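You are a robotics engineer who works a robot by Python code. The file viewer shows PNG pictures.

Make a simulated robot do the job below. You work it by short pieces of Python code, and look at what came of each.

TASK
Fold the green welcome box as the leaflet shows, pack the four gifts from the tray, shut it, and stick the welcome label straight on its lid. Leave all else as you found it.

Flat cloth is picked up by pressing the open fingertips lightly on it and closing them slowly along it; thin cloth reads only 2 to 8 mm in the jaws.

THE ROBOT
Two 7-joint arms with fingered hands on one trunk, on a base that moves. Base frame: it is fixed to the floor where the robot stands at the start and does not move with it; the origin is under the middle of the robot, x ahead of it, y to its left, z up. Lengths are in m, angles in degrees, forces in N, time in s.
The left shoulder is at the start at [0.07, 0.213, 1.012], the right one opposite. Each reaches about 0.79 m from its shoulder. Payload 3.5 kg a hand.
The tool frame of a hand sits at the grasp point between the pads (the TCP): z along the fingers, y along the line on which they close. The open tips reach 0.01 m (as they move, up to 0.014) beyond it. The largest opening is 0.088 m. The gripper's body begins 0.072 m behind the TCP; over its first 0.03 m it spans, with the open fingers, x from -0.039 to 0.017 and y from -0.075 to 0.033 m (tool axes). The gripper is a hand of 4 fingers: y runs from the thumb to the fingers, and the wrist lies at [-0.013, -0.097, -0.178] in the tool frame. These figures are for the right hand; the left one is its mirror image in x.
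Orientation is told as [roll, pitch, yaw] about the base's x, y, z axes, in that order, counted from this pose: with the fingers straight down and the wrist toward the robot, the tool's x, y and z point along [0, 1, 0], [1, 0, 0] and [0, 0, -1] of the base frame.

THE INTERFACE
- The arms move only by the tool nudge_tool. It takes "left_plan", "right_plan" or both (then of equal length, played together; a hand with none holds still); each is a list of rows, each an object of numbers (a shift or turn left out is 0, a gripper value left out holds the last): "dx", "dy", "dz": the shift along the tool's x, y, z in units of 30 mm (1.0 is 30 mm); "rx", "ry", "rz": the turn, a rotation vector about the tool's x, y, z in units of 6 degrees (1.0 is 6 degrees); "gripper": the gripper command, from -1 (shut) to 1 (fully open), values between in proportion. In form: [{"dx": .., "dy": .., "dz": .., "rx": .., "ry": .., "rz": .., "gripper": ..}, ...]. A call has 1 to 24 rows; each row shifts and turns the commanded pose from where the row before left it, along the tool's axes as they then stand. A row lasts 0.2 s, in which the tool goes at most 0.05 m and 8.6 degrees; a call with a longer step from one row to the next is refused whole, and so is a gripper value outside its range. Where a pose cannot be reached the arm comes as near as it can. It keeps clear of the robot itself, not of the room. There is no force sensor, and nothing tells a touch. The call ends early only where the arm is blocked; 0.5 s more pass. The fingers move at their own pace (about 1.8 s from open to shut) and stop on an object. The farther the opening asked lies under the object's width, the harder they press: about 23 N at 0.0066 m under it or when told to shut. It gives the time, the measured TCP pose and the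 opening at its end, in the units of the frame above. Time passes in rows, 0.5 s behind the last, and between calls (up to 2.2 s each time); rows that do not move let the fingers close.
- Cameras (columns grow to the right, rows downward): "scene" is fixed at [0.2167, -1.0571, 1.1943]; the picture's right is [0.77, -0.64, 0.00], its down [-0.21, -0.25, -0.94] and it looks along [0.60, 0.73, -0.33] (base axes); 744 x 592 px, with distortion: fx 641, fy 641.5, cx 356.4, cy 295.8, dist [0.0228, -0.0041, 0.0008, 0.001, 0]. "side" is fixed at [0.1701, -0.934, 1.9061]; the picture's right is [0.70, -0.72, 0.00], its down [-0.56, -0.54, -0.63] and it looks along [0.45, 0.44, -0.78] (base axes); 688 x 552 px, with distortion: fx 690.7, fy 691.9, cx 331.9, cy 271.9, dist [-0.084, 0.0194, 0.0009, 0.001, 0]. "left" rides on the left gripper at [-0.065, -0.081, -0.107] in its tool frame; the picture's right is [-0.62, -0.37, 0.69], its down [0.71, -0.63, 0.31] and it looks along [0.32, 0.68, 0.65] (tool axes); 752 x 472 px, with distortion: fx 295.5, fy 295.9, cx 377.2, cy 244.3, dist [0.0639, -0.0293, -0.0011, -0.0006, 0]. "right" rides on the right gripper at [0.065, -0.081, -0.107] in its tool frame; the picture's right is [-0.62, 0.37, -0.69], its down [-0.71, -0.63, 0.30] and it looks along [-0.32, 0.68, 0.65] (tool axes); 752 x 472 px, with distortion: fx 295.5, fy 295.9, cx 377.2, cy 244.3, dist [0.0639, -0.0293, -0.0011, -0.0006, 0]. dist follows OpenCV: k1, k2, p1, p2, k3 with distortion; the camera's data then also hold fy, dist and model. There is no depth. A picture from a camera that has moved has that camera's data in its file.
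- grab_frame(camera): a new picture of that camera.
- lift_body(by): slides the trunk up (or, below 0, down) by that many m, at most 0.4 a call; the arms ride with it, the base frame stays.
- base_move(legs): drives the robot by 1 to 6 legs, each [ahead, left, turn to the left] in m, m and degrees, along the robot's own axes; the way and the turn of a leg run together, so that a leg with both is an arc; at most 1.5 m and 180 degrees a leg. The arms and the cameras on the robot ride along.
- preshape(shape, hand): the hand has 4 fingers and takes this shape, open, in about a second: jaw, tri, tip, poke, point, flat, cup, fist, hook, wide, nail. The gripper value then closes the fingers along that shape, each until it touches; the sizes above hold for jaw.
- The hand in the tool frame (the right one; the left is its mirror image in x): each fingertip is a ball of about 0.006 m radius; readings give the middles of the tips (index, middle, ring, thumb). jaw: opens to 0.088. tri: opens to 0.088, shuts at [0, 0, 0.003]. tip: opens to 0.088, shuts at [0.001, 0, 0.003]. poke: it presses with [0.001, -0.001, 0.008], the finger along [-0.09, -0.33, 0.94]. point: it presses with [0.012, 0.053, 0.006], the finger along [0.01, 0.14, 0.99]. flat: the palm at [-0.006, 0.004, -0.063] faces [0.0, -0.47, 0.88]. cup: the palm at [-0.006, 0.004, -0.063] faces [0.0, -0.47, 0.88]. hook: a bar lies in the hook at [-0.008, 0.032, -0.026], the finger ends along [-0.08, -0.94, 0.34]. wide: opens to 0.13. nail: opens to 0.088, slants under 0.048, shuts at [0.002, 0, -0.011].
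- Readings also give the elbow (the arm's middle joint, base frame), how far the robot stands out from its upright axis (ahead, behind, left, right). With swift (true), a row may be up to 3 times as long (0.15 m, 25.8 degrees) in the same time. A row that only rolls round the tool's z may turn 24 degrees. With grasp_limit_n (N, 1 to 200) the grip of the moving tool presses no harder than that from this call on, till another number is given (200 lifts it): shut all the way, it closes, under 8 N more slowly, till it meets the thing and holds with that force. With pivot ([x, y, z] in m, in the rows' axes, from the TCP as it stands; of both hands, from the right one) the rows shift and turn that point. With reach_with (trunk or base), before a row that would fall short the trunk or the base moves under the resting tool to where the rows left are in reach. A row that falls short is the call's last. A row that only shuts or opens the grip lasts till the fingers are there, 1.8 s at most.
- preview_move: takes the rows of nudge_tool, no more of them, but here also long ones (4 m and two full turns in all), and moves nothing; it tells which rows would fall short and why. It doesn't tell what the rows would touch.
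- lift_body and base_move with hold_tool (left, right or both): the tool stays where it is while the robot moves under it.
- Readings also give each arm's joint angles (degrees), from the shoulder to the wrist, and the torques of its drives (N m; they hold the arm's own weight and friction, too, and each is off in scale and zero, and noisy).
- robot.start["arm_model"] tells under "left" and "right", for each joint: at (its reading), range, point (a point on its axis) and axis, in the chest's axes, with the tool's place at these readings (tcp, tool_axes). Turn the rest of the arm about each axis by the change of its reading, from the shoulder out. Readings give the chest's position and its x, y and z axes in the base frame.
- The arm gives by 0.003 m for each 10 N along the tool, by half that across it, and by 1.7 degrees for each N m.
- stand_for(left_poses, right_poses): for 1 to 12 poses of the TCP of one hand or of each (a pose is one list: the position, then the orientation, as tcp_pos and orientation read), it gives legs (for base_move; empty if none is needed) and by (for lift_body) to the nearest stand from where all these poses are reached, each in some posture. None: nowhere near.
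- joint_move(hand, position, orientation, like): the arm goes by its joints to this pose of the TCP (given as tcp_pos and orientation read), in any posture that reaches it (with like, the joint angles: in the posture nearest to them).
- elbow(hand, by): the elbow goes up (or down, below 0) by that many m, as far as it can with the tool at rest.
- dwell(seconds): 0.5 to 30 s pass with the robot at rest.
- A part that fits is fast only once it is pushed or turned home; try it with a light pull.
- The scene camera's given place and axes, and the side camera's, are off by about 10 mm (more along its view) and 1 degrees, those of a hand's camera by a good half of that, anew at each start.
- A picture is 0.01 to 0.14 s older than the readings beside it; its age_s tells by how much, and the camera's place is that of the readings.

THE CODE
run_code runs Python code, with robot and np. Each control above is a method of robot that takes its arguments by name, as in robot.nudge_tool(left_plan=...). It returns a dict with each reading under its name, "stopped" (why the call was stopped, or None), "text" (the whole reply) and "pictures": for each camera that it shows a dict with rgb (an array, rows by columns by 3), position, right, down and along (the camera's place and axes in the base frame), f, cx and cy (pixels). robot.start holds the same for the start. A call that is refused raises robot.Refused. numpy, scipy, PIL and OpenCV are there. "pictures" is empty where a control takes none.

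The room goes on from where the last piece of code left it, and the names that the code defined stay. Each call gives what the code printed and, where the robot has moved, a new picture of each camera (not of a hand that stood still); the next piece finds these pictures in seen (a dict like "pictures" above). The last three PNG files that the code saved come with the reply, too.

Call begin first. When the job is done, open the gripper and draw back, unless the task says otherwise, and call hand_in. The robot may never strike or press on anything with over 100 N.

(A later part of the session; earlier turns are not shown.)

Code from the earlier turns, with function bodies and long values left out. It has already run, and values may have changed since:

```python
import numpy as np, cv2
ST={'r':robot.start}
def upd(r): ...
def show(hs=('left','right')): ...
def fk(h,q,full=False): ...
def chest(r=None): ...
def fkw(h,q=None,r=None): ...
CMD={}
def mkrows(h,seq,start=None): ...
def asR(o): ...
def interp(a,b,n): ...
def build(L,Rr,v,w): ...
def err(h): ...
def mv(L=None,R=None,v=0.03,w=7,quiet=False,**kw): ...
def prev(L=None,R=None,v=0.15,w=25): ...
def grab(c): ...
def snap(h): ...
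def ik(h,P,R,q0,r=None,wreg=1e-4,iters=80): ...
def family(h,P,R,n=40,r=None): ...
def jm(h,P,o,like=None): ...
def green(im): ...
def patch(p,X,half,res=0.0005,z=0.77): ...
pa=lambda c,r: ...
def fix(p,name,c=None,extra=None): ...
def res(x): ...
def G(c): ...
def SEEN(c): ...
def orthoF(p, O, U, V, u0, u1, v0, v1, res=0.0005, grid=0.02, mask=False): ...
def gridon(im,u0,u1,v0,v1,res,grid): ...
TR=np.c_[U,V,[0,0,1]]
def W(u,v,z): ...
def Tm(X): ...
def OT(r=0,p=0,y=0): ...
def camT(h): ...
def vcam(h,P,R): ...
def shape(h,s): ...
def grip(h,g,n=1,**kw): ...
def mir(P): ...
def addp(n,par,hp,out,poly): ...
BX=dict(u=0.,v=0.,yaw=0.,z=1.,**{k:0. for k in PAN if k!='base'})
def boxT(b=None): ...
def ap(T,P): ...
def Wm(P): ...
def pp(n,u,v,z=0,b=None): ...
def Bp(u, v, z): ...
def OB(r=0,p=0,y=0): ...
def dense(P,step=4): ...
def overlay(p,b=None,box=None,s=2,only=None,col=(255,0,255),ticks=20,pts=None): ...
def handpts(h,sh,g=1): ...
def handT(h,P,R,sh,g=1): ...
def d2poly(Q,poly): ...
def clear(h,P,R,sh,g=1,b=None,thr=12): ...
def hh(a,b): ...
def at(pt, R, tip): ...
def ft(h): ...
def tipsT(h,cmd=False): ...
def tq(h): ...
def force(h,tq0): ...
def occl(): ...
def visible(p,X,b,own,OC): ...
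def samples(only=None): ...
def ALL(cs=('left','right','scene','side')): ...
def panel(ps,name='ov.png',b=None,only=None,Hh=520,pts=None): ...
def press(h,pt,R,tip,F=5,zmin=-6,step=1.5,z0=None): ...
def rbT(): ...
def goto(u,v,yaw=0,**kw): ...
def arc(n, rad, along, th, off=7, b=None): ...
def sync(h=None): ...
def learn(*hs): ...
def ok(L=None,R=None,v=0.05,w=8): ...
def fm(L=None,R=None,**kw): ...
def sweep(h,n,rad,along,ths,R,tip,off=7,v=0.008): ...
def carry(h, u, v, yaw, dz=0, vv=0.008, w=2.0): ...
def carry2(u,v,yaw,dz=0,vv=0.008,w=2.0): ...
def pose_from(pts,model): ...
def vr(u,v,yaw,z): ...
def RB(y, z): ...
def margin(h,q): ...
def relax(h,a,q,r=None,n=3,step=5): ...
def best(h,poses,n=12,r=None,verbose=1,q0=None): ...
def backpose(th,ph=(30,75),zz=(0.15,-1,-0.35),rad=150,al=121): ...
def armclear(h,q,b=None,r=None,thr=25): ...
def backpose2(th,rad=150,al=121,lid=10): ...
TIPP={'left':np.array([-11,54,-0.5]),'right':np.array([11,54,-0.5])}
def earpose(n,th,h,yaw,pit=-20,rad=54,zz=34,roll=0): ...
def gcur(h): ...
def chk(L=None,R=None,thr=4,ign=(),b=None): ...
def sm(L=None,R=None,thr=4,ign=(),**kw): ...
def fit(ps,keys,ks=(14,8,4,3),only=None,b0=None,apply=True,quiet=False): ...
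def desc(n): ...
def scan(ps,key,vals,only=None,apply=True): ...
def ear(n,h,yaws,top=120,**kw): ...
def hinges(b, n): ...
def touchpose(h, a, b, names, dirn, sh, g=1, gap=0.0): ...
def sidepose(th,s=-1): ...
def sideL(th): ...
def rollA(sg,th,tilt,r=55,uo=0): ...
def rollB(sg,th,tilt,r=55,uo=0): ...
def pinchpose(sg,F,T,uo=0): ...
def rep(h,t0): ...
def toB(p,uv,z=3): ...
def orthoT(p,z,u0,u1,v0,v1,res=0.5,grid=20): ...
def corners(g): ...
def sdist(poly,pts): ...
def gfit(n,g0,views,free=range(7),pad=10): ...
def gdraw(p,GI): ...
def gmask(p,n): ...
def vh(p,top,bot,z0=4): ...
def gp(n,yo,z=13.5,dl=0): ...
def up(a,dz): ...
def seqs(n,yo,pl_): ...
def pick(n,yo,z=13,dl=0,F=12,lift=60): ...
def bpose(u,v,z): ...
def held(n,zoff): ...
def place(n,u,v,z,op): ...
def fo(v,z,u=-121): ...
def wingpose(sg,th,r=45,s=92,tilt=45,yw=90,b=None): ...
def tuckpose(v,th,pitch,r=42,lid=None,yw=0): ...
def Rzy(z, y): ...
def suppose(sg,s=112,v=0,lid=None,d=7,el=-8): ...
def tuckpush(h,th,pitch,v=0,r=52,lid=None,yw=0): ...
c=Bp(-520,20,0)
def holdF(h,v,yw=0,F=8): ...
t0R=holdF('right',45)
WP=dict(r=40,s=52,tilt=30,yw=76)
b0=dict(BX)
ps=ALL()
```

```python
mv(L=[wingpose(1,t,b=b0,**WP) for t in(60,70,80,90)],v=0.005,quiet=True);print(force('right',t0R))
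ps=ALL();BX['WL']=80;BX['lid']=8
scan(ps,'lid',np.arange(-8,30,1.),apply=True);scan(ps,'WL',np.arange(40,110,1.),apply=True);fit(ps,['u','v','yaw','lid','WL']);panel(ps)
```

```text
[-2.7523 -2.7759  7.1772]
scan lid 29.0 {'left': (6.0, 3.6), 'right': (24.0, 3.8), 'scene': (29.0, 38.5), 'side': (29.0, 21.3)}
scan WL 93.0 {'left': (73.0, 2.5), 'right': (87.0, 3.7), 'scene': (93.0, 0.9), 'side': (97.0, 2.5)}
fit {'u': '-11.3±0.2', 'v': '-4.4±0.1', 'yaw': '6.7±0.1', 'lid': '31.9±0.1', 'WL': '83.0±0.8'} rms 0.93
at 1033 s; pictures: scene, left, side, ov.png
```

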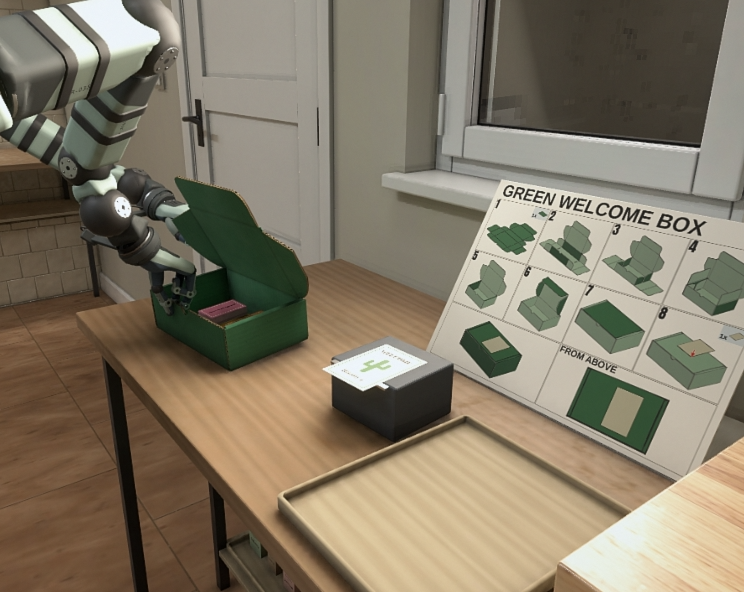

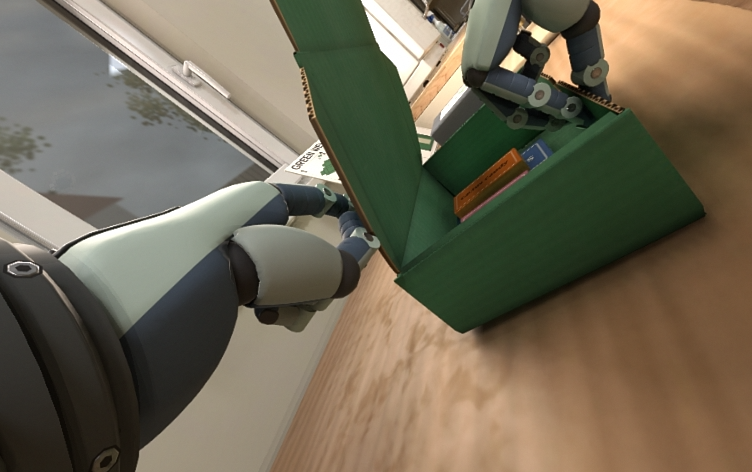

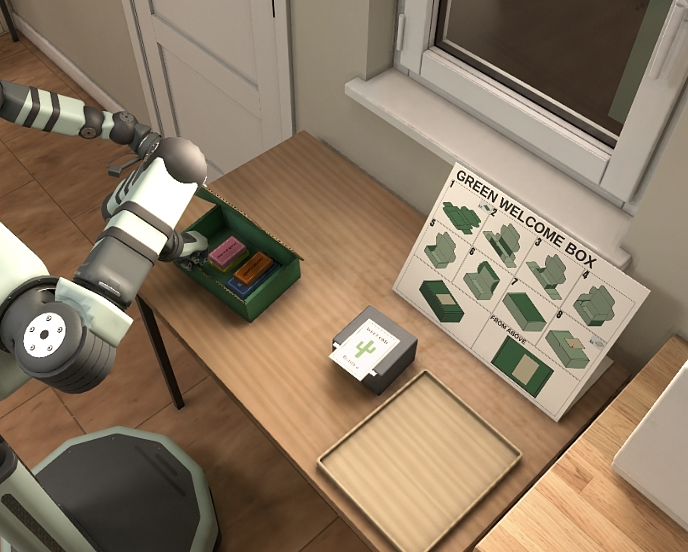

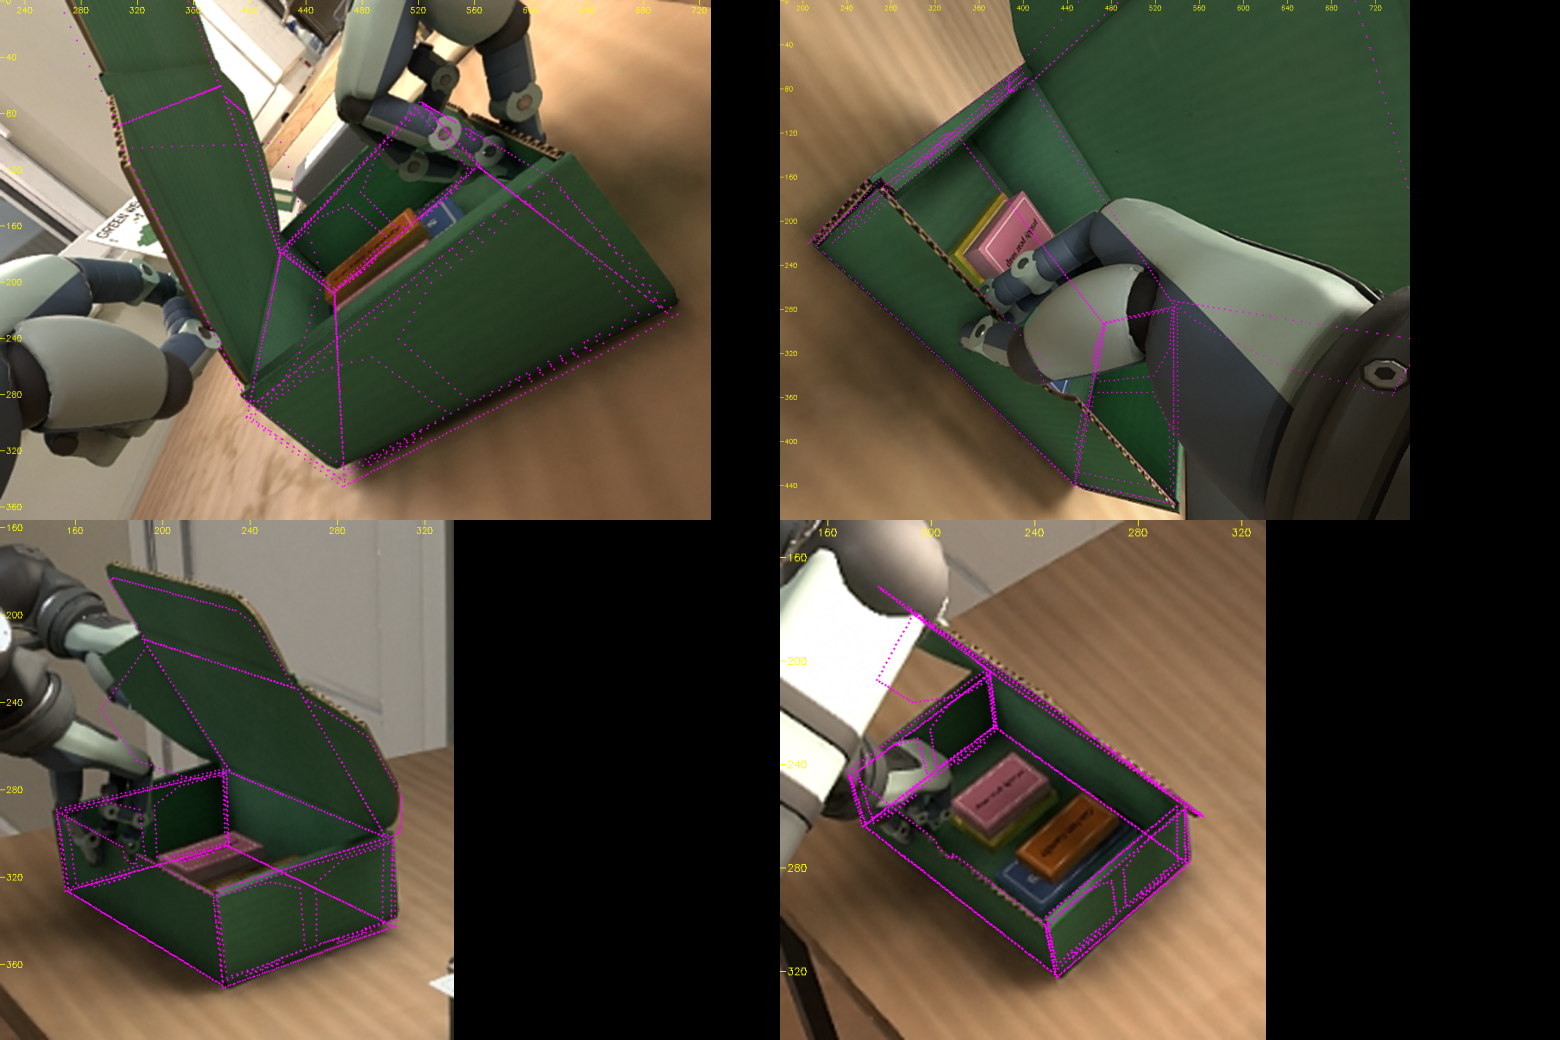

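```python
mv(L=[wingpose(1,t,b=b0,**WP) for t in(80,65,50,30,10,-10,-24)],v=0.008,quiet=True);print(force('right',t0R))
mv(L=at(Bp(103,188,128),OB(0,-30,-74),TIPP['left']),v=0.012,quiet=True)
upd(robot.dwell(seconds=2))
ps=ALL();BX.update(b0);BX['WL']=8;BX['lid']=2
scan(ps,'lid',np.arange(-8,30,1.),apply=True);scan(ps,'WL',np.arange(-5,50,1.),apply=True);fit(ps,['u','v','yaw','lid','WL']);panel(ps)
```

```text
[-1.4865 -1.6177  7.8824]
scan lid 12.0 {'left': (13.0, 54.0), 'right': (28.0, 3.9), 'scene': (12.0, 67.5), 'side': (12.0, 50.8)}
scan WL 15.0 {'left': (16.0, 11.2), 'right': (44.0, 2.1), 'scene': (14.0, 14.4), 'side': (22.0, 3.1)}
fit {'u': '-12.3±0.1', 'v': '-4.2±0.1', 'yaw': '7.9±0.1', 'lid': '11.9±0.1', 'WL': '12.8±0.4'} rms 0.89
at 1040 s; pictures: scene, left, side, ov.png
```

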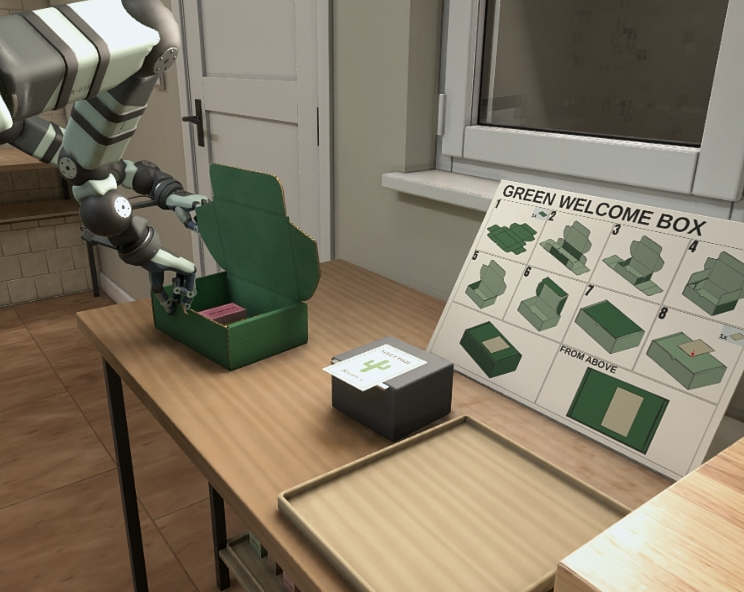

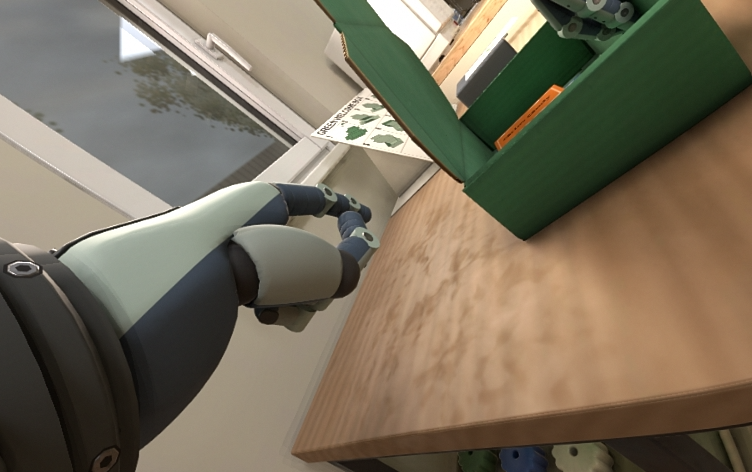

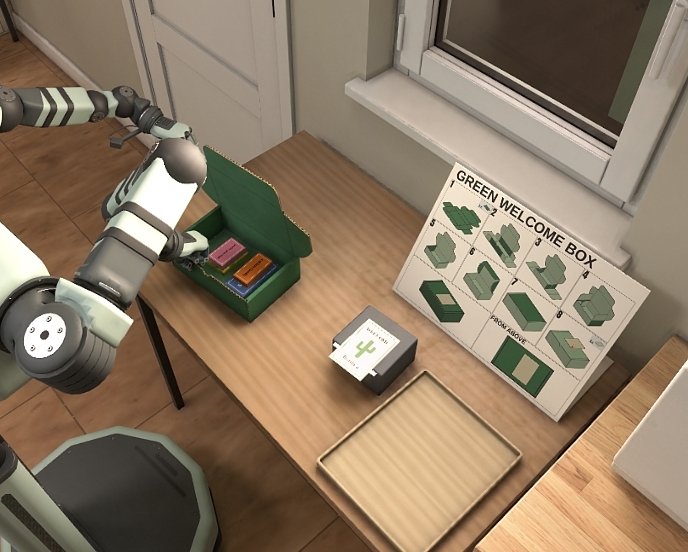

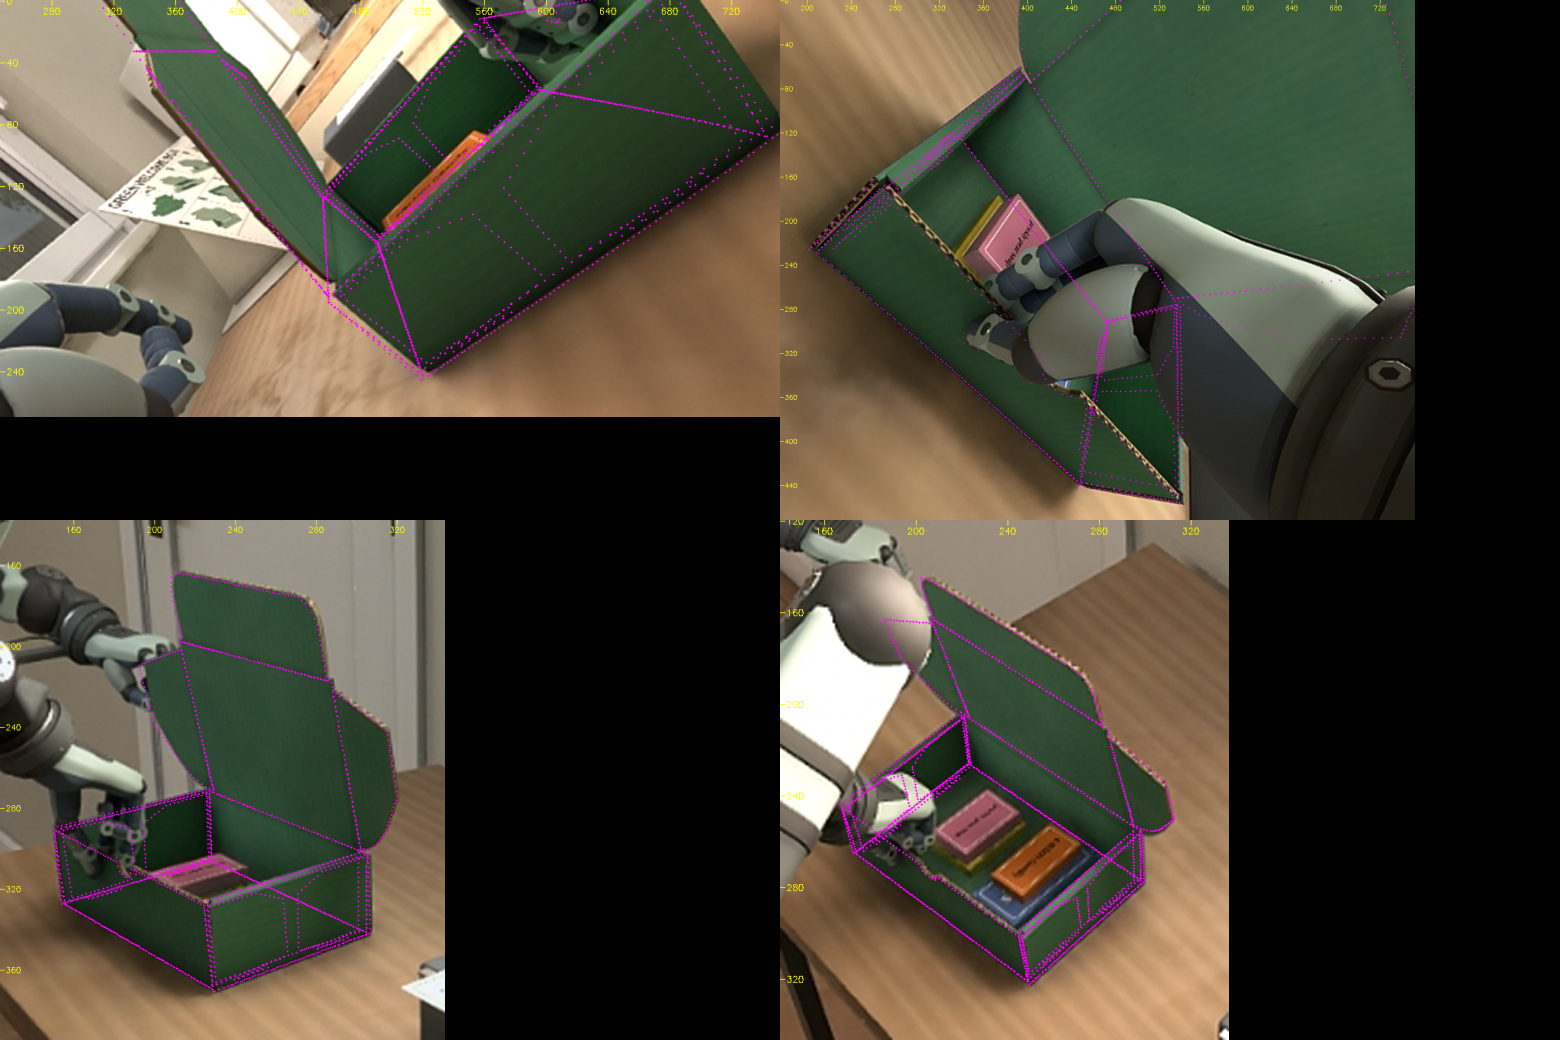

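```python
P,R=CMD['right'];mv(R=(P+[0,0,0.004],R),v=0.002,quiet=True);grip('right',-0.2,n=3)
mv(R=up(CMD['right'],45),v=0.012,quiet=True)
shape('right','jaw');grip('right',-0.1)
ps=ALL();fit(ps[:2],['u','v','yaw','lid','tuck','WL'])
lean=BX['B']+BX['lid']-90;print(lean)
def deep(v,r,lid=None):
    bb=dict(BX);bb['tuck']=0
    if lid is not None: bb['lid']=lid
    return at(pp('lid',288.5+r,v,0,bb),OB(0,-(bb['B']+bb['lid']-90),0),[0,-0.5,3])
sm(R=[at(Bp(-70,20,220),OB(0,-10,0),[0,0,3]),at(Bp(-40,25,315),OB(0,-10,0),[0,0,3]),deep(25,90)])
ps=ALL();fit(ps[:2],['u','v','yaw','lid','tuck','WL']);panel(ps);show()
print(clear('right',*deep(25,4),'jaw',-0.1),chk(R=deep(25,4),thr=2))
```

```text
fit {'u': '-12.8±0.2', 'v': '-3.7±0.2', 'yaw': '7.0±0.1', 'lid': '14.1±0.1', 'tuck': '-8.1±1.7', 'WL': '11.9±0.6'} rms 0.89
11.92298496329218
right [0.7195, -0.1138, 1.0648] [0.1, -12.2, 3.9] gap 0.0405 err mm [-1.1  0.3 -0.9] deg [ 0.1 -0.3  0.2]
fit {'u': '-19.2±0.2', 'v': '-4.0±0.2', 'yaw': '7.0±0.1', 'lid': '11.0±0.2', 'tuck': '-3.3±0.6', 'WL': '8.2±0.5'} rms 0.95
left [0.7805, 0.0987, 0.8618] [0.1, -30.0, -70.7] gap 0.0808 point q [81.6, 41.9, 58.7, 51.8, -16.7, -58.2, -96.0] elb [0.4717, 0.2547, 1.1021]
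right [0.7195, -0.1138, 1.0648] [0.1, -12.2, 3.9] gap 0.0405 jaw q [137.2, 3.5, 61.6, 104.7, 62.1, 9.2, 9.0] elb [0.483, -0.3384, 1.3562]
t 1049.2 stopped None base [0.1892, -0.1477, 3.1] chest [0.194, -0.1475, 1.1503]
{} {}
at 1049 s; pictures: scene, right, side, ov.png
```

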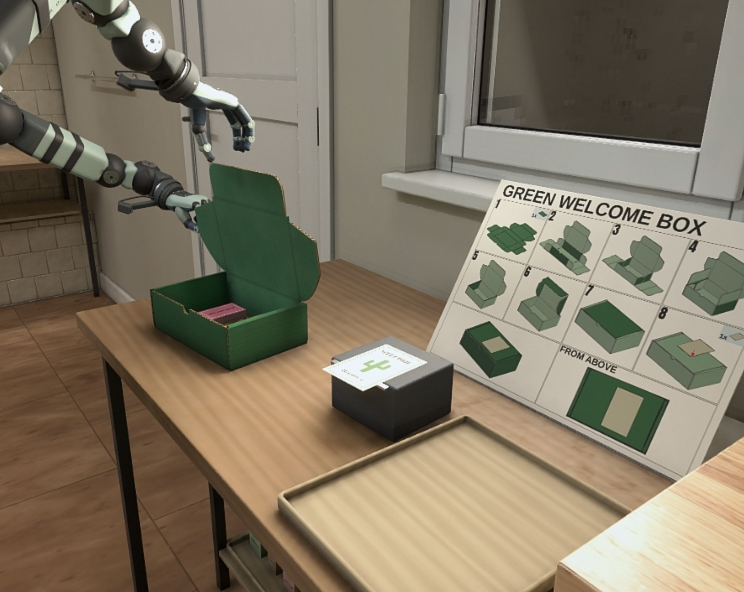

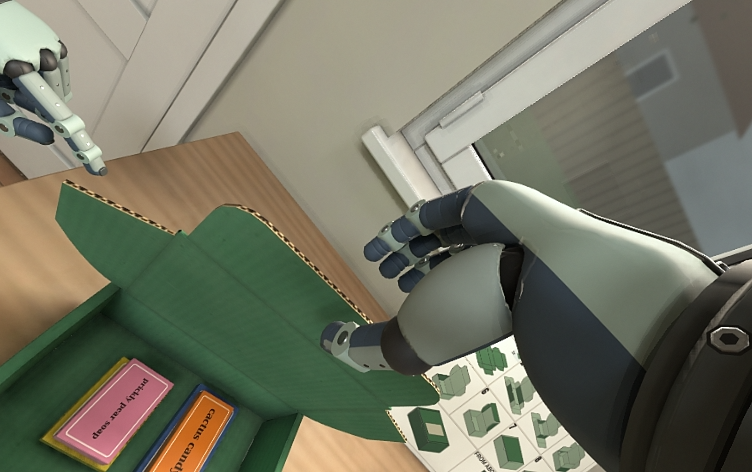

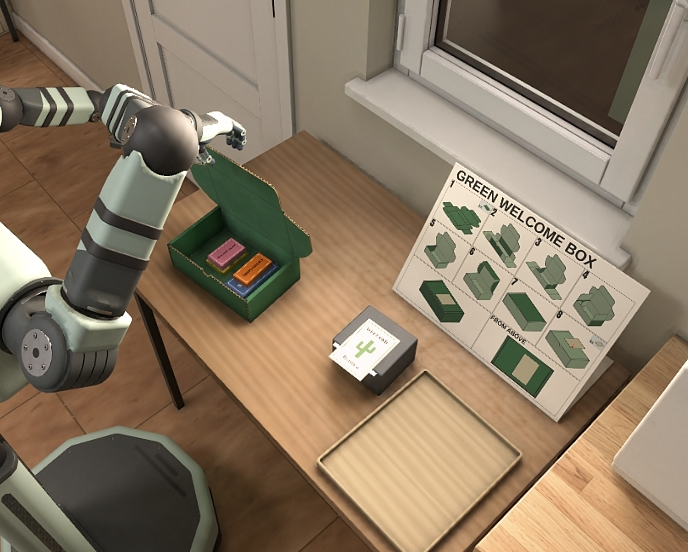

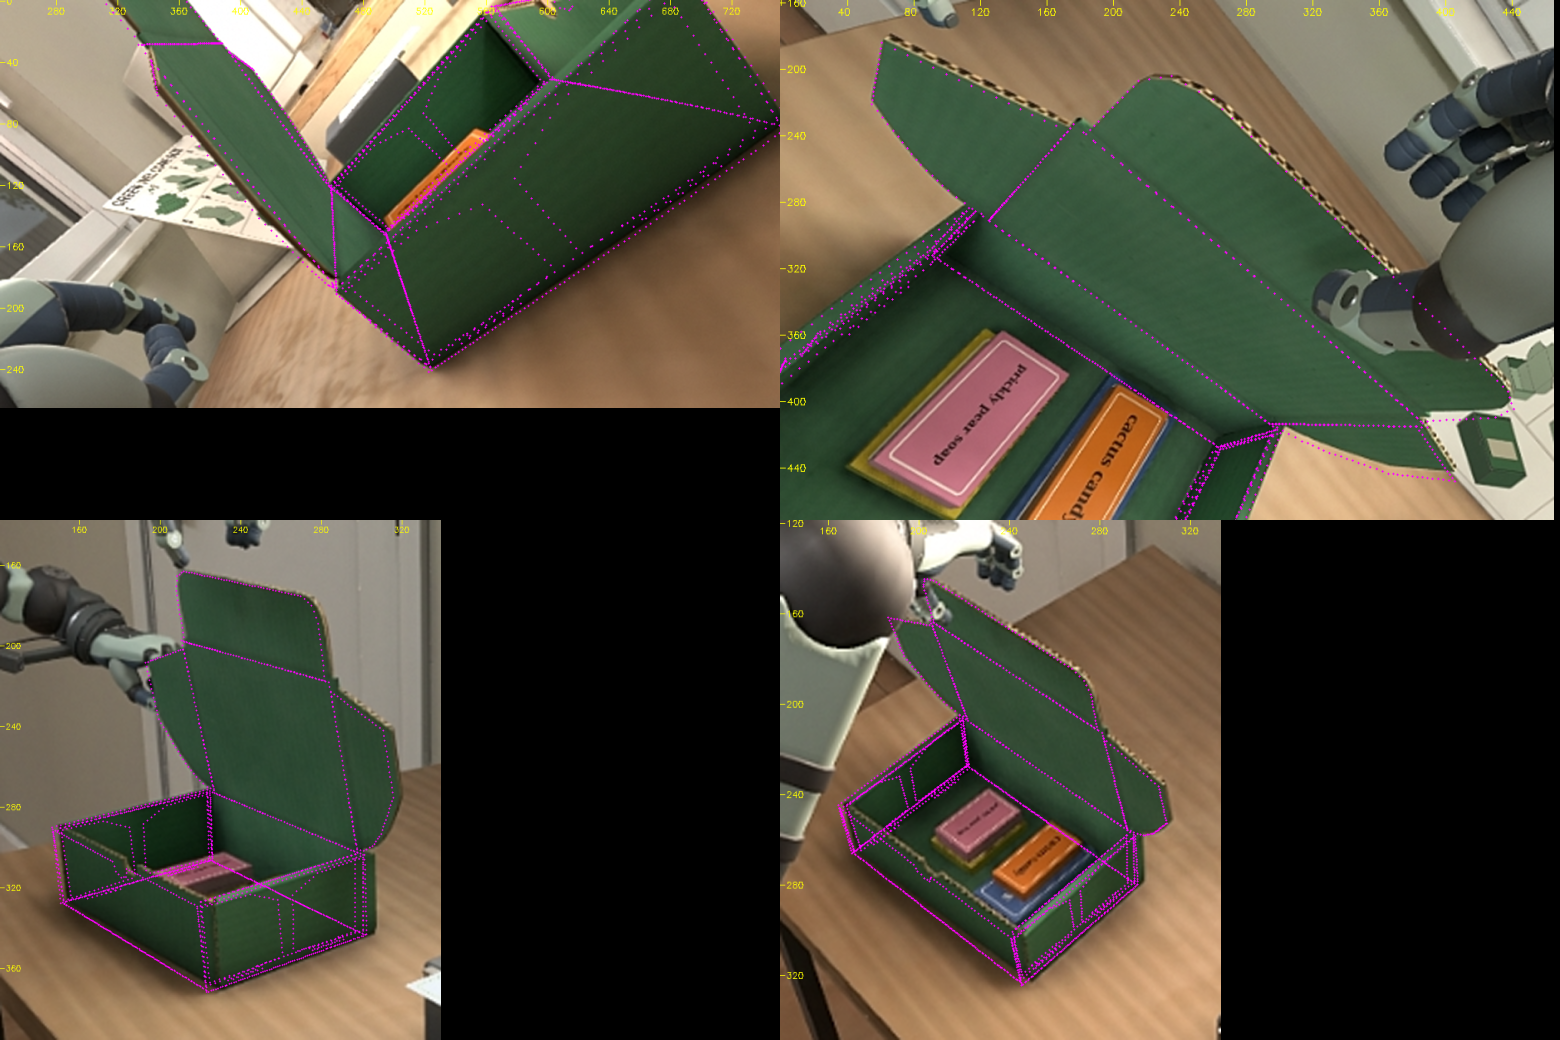

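```python
BX.update(u=-13,v=-4,yaw=7.3,lid=12,tuck=-1,WL=12)
fit(ps[2:],['u','v','yaw','B','lid','tuck','WL','WR'],apply=False)
fit(ps,['u','v','yaw','B','lid','tuck','WL','WR'],ks=(6,4,3))
fit(ps[:2],['u','v','yaw','B','lid','tuck','WL','WR'],ks=(4,3),apply=False)
panel(ps)
```

```text
fit {'u': '-12.1±0.2', 'v': '-3.9±0.2', 'yaw': '8.1±0.1', 'B': '89.4±0.8', 'lid': '9.4±1.2', 'tuck': '0.8±1.0', 'WL': '9.8±1.1', 'WR': '1.8±1.0'} rms 0.97
fit {'u': '-13.2±0.2', 'v': '-3.7±0.1', 'yaw': '7.1±0.1', 'B': '94.0±0.3', 'lid': '2.8±0.4', 'tuck': '2.1±0.5', 'WL': '9.0±0.5', 'WR': '-2.2±0.5'} rms 0.92
fit {'u': '-12.6±0.3', 'v': '-2.6±0.2', 'yaw': '6.4±0.1', 'B': '95.4±0.4', 'lid': '2.2±0.5', 'tuck': '-0.5±0.6', 'WL': '9.3±0.6', 'WR': '-5.8±0.5'} rms 0.93
at 1049 s; pictures: ov.png
```

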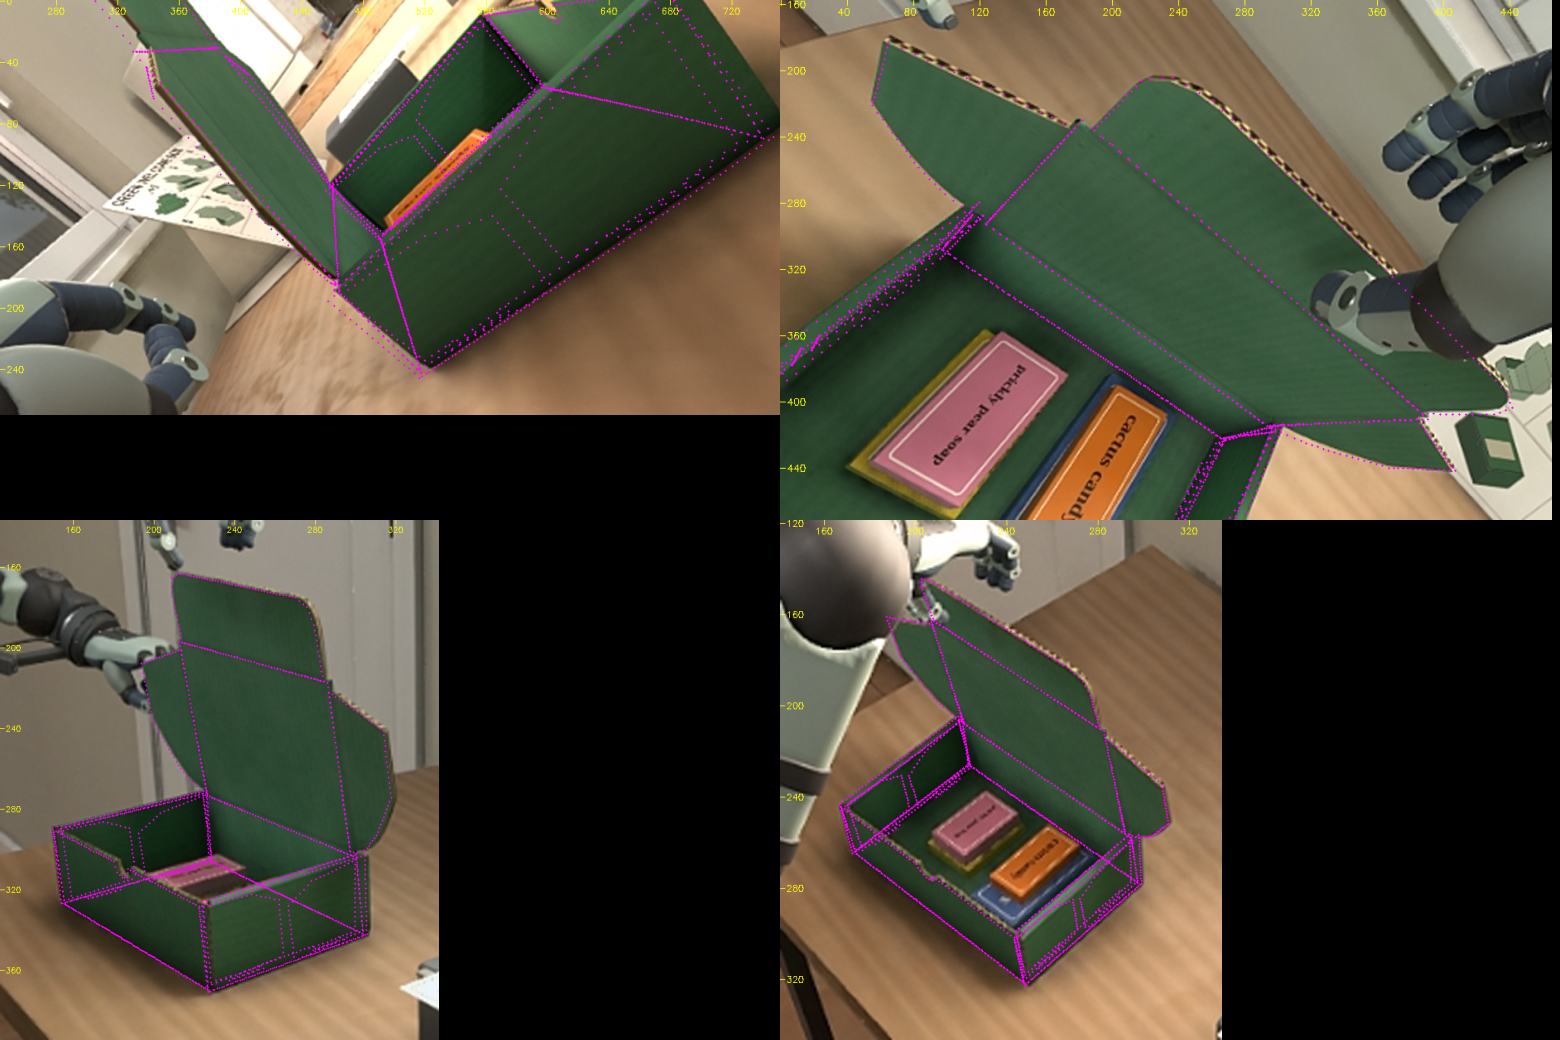

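```python
BX.update(u=-15,v=-4.3,yaw=7.8,B=89.5,lid=9.2,tuck=0,WL=10,WR=0)
def holdLid(h,v,F=10):
    k={'left':'L','right':'R'}[h]
    sm(**{k:[deep(v,70),deep(v,6)]},v=0.012,thr=2,quiet=True);t0=tq(h)
    grip(h,-1,grasp_limit_n=30);grip(h,-1,n=2);print(ST['r'][h+'_finger_gap'],np.round(force(h,t0),1))
    l0=BX['lid'];l1=90-BX['B']+1
    mv(**{k:[deep(v,5,l) for l in np.linspace(l0,l1,4)]},v=0.004,quiet=True);BX['lid']=l1;print(np.round(force(h,t0),1))
    for r in(3.5,2,0.5,-1,-2.5):
        mv(**{k:deep(v,r)},v=0.002,quiet=True);f=force(h,t0);print(r,np.round(f,1))
        if f[2]>F:break
    return t0
t0R=holdLid('right',25)
ps=ALL();fit(ps[2:],['u','v','yaw','lid','WL'],apply=False);fit(ps[:2],['u','v','yaw','lid','WL'],apply=False);panel(ps)
```

```text
0.0001 [ 0.3  0.2 -1.8]
[ 0.6  0.5 -2.7]
3.5 [ 0.5  0.2 -2. ]
2 [-0.5  0.4  3.3]
0.5 [-0.4  0.4  4.8]
-1 [-1.1  0.2  6.8]
-2.5 [-0.9 -0.2  9.8]
fit {'u': '-9.0±0.2', 'v': '3.6±0.2', 'yaw': '2.6±0.1', 'lid': '4.6±0.2', 'WL': '8.5±0.9'} rms 0.9
fit {'u': '-24.8±0.4', 'v': '-4.5±0.3', 'yaw': '8.1±0.2', 'lid': '-2.2±0.3', 'WL': '-6.8±0.9'} rms 0.66
at 1059 s; pictures: scene, right, side, ov.png
```

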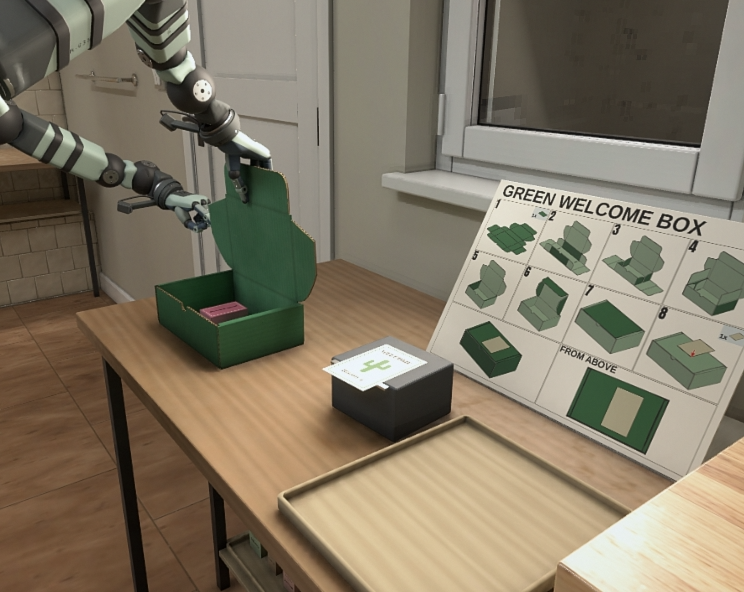

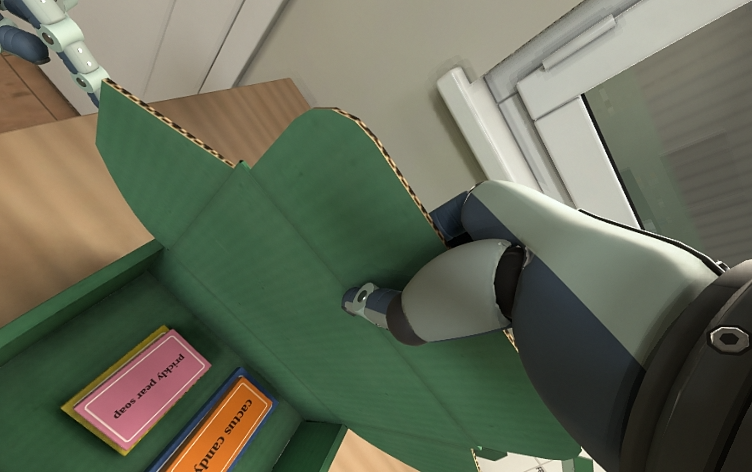

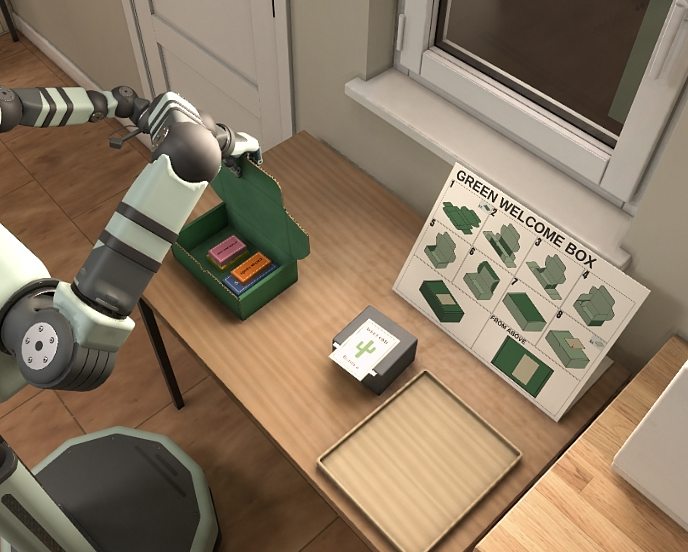

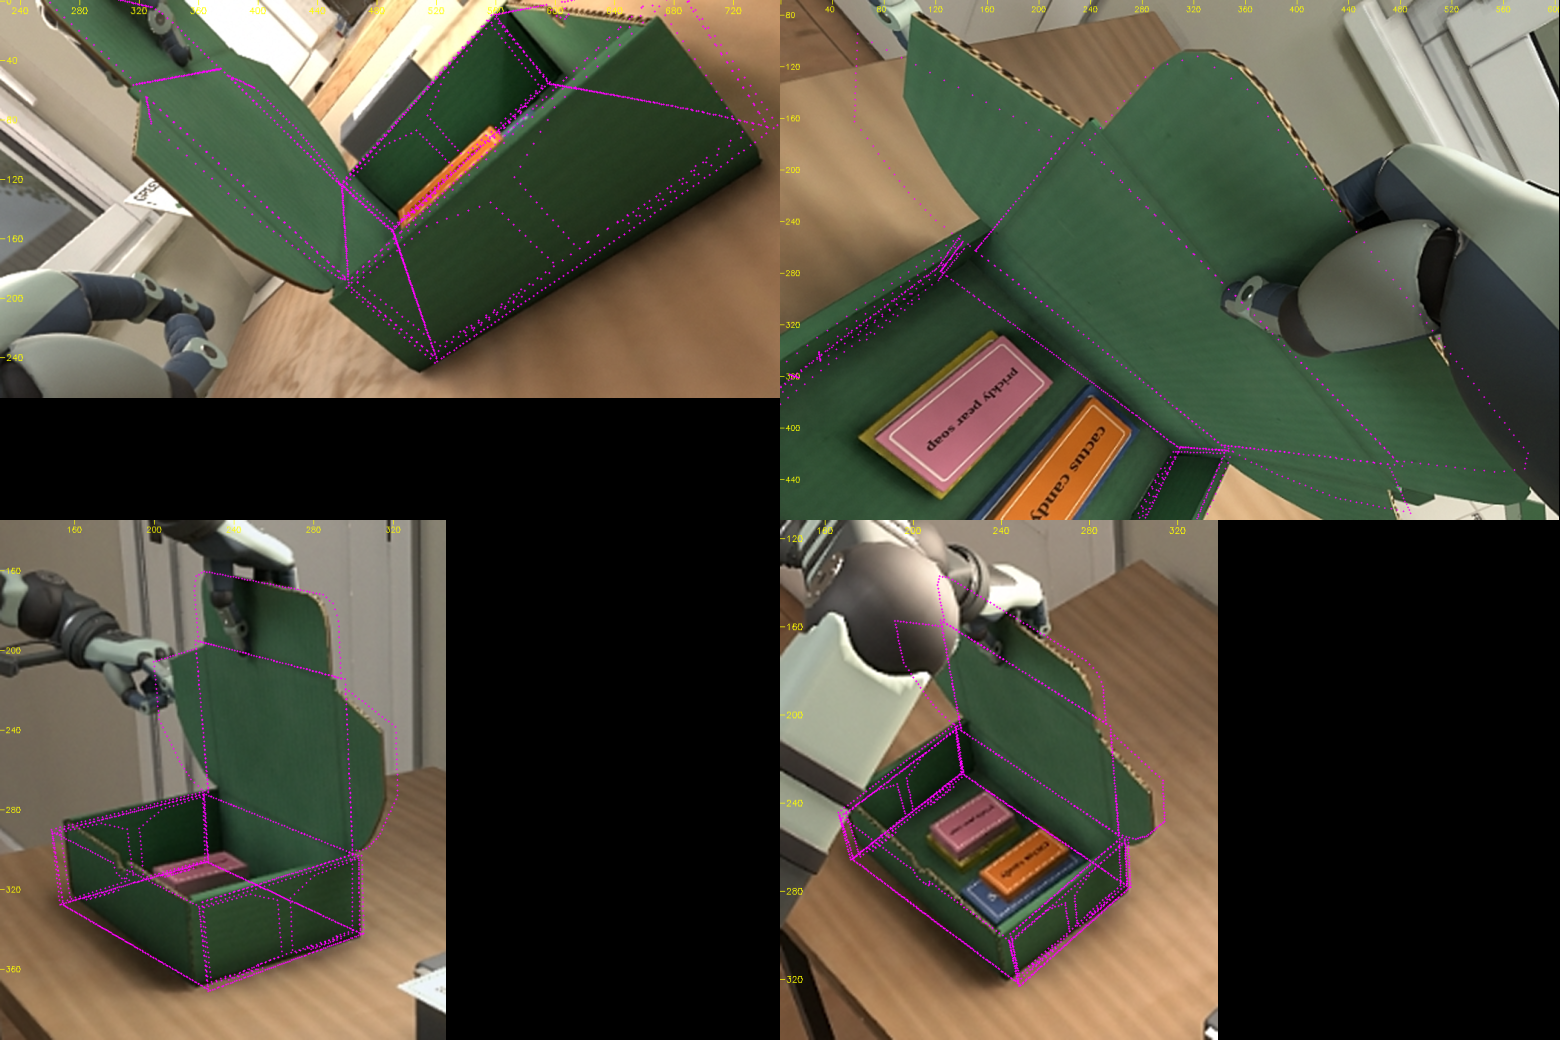

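```python
BX.update(u=-11.5,v=2.5,yaw=2.6,lid=4.5,WL=8.5)
fit(ps,['u','v','yaw','z','pitch','roll','lid','WL','tuck'],ks=(8,4,3))
fit(ps[:2],['u','v','yaw','lid','WL'],ks=(6,4,3))
panel(ps);print(np.round(tipsT('right'),1),pp('lid',288.5,25,0))
```

```text
fit {'u': '-11.1±0.2', 'v': '2.0±0.2', 'yaw': '1.9±0.1', 'z': '3.2±0.1', 'pitch': '0.5±0.1', 'roll': '0.2±0.1', 'lid': '5.3±0.2', 'WL': '11.5±0.5', 'tuck': '-0.7±0.7'} rms 0.84
fit {'u': '-12.5±0.2', 'v': '3.1±0.2', 'yaw': '2.1±0.1', 'lid': '6.1±0.1', 'WL': '8.7±0.6'} rms 0.75
[[ 56.6  34.7 216.9]
 [ 58.3  20.2 218. ]
 [ 59.2   6.5 220.2]
 [ 47.6  29.4 217.3]] [ 49.299   29.4515 216.0526]
at 1059 s; pictures: ov.png
```

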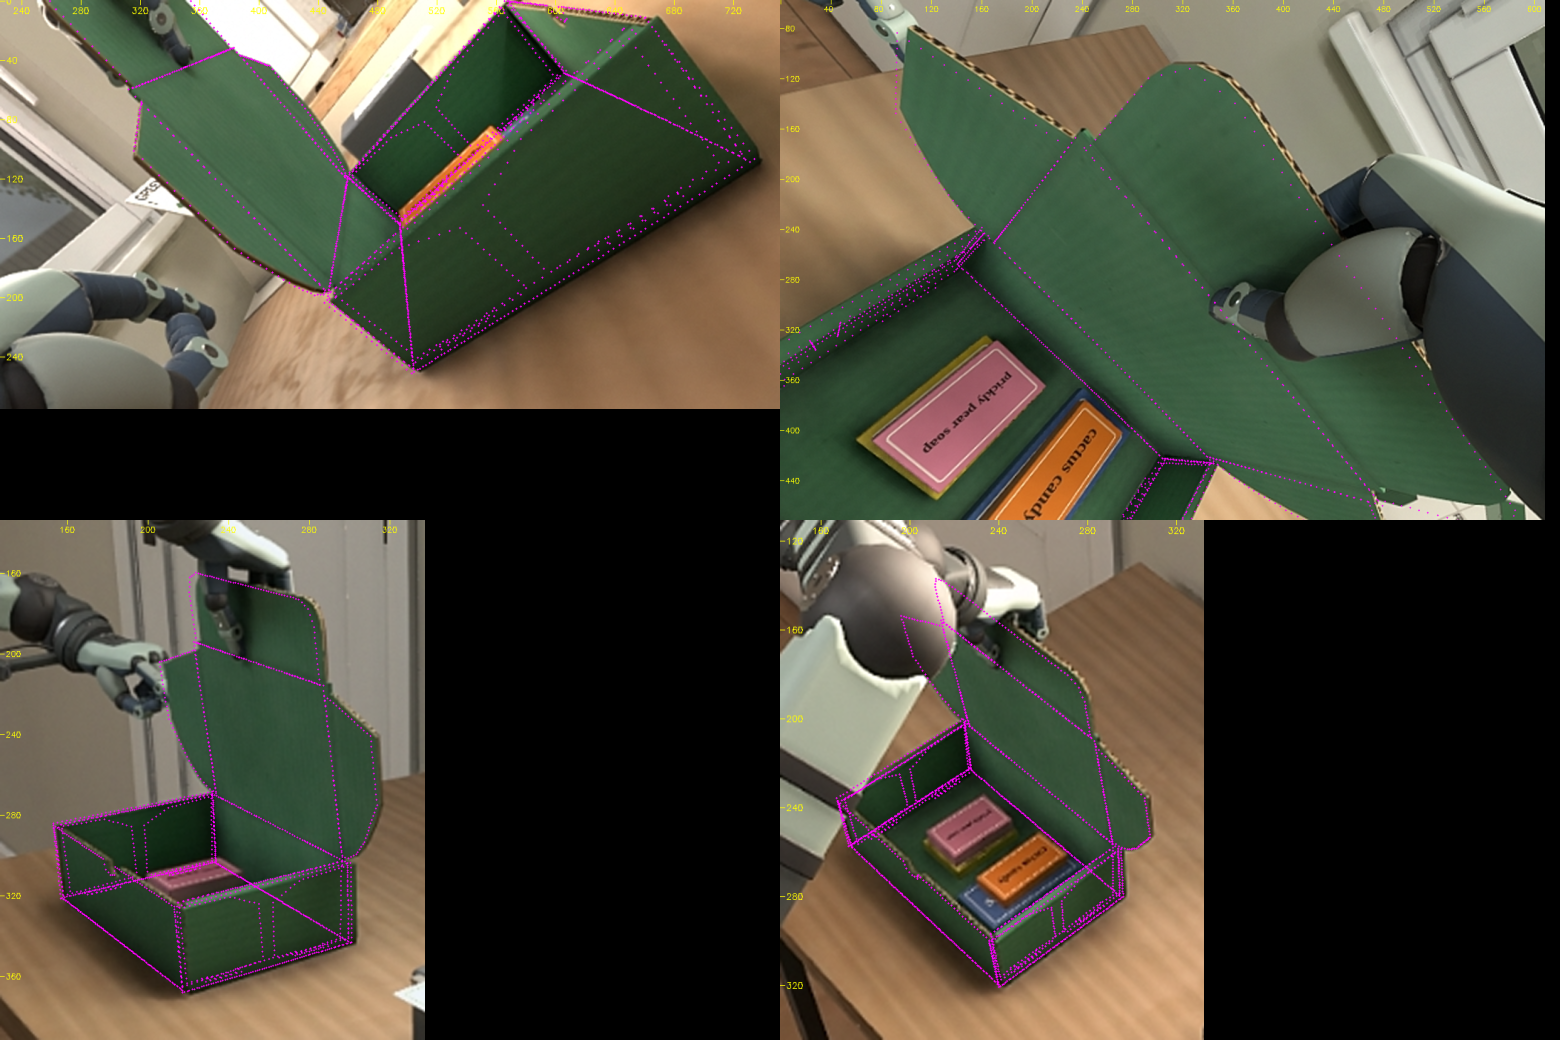

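```python
P,R=CMD['right'];d=Bp(8,0,0)-Bp(0,0,0);mv(R=(P+TR@d/1000,R),v=0.002,quiet=True)
BX.update(z=1.5,pitch=0,roll=0,lid=2.5,u=-12,v=2.5,yaw=2.0)
b0=dict(BX);WP=dict(r=47,s=95,tilt=30,yw=74)
sm(L=[at(Bp(103,185,160),OB(0,-30,-72),TIPP['left']),wingpose(1,-12,**WP)],thr=1)
mv(L=[wingpose(1,t,b=b0,**WP) for t in(0,10,20,30,40,50,60)],v=0.006,quiet=True);print(force('right',t0R))
ps=ALL();BX['WL']=50
scan(ps,'WL',np.arange(0,90,1.),apply=True);fit(ps,['u','v','yaw','lid','WL']);panel(ps)
```

```text
left [0.7872, 0.0602, 0.901] [-0.1, -30.3, -75.1] gap 0.0808 err mm [ 1.5 -0.3  0.1] deg [-0.3  0.   0.1]
[-2.201   0.2367 10.0553]
scan WL 62.0 {'left': (67.0, 14.1), 'right': (62.0, 16.9), 'scene': (59.0, 8.6), 'side': (57.0, 2.4)}
fit {'u': '-9.9±0.1', 'v': '1.5±0.1', 'yaw': '2.4±0.1', 'lid': '2.5±0.1', 'WL': '63.4±0.5'} rms 0.83
at 1065 s; pictures: scene, right, left, side, ov.png
```

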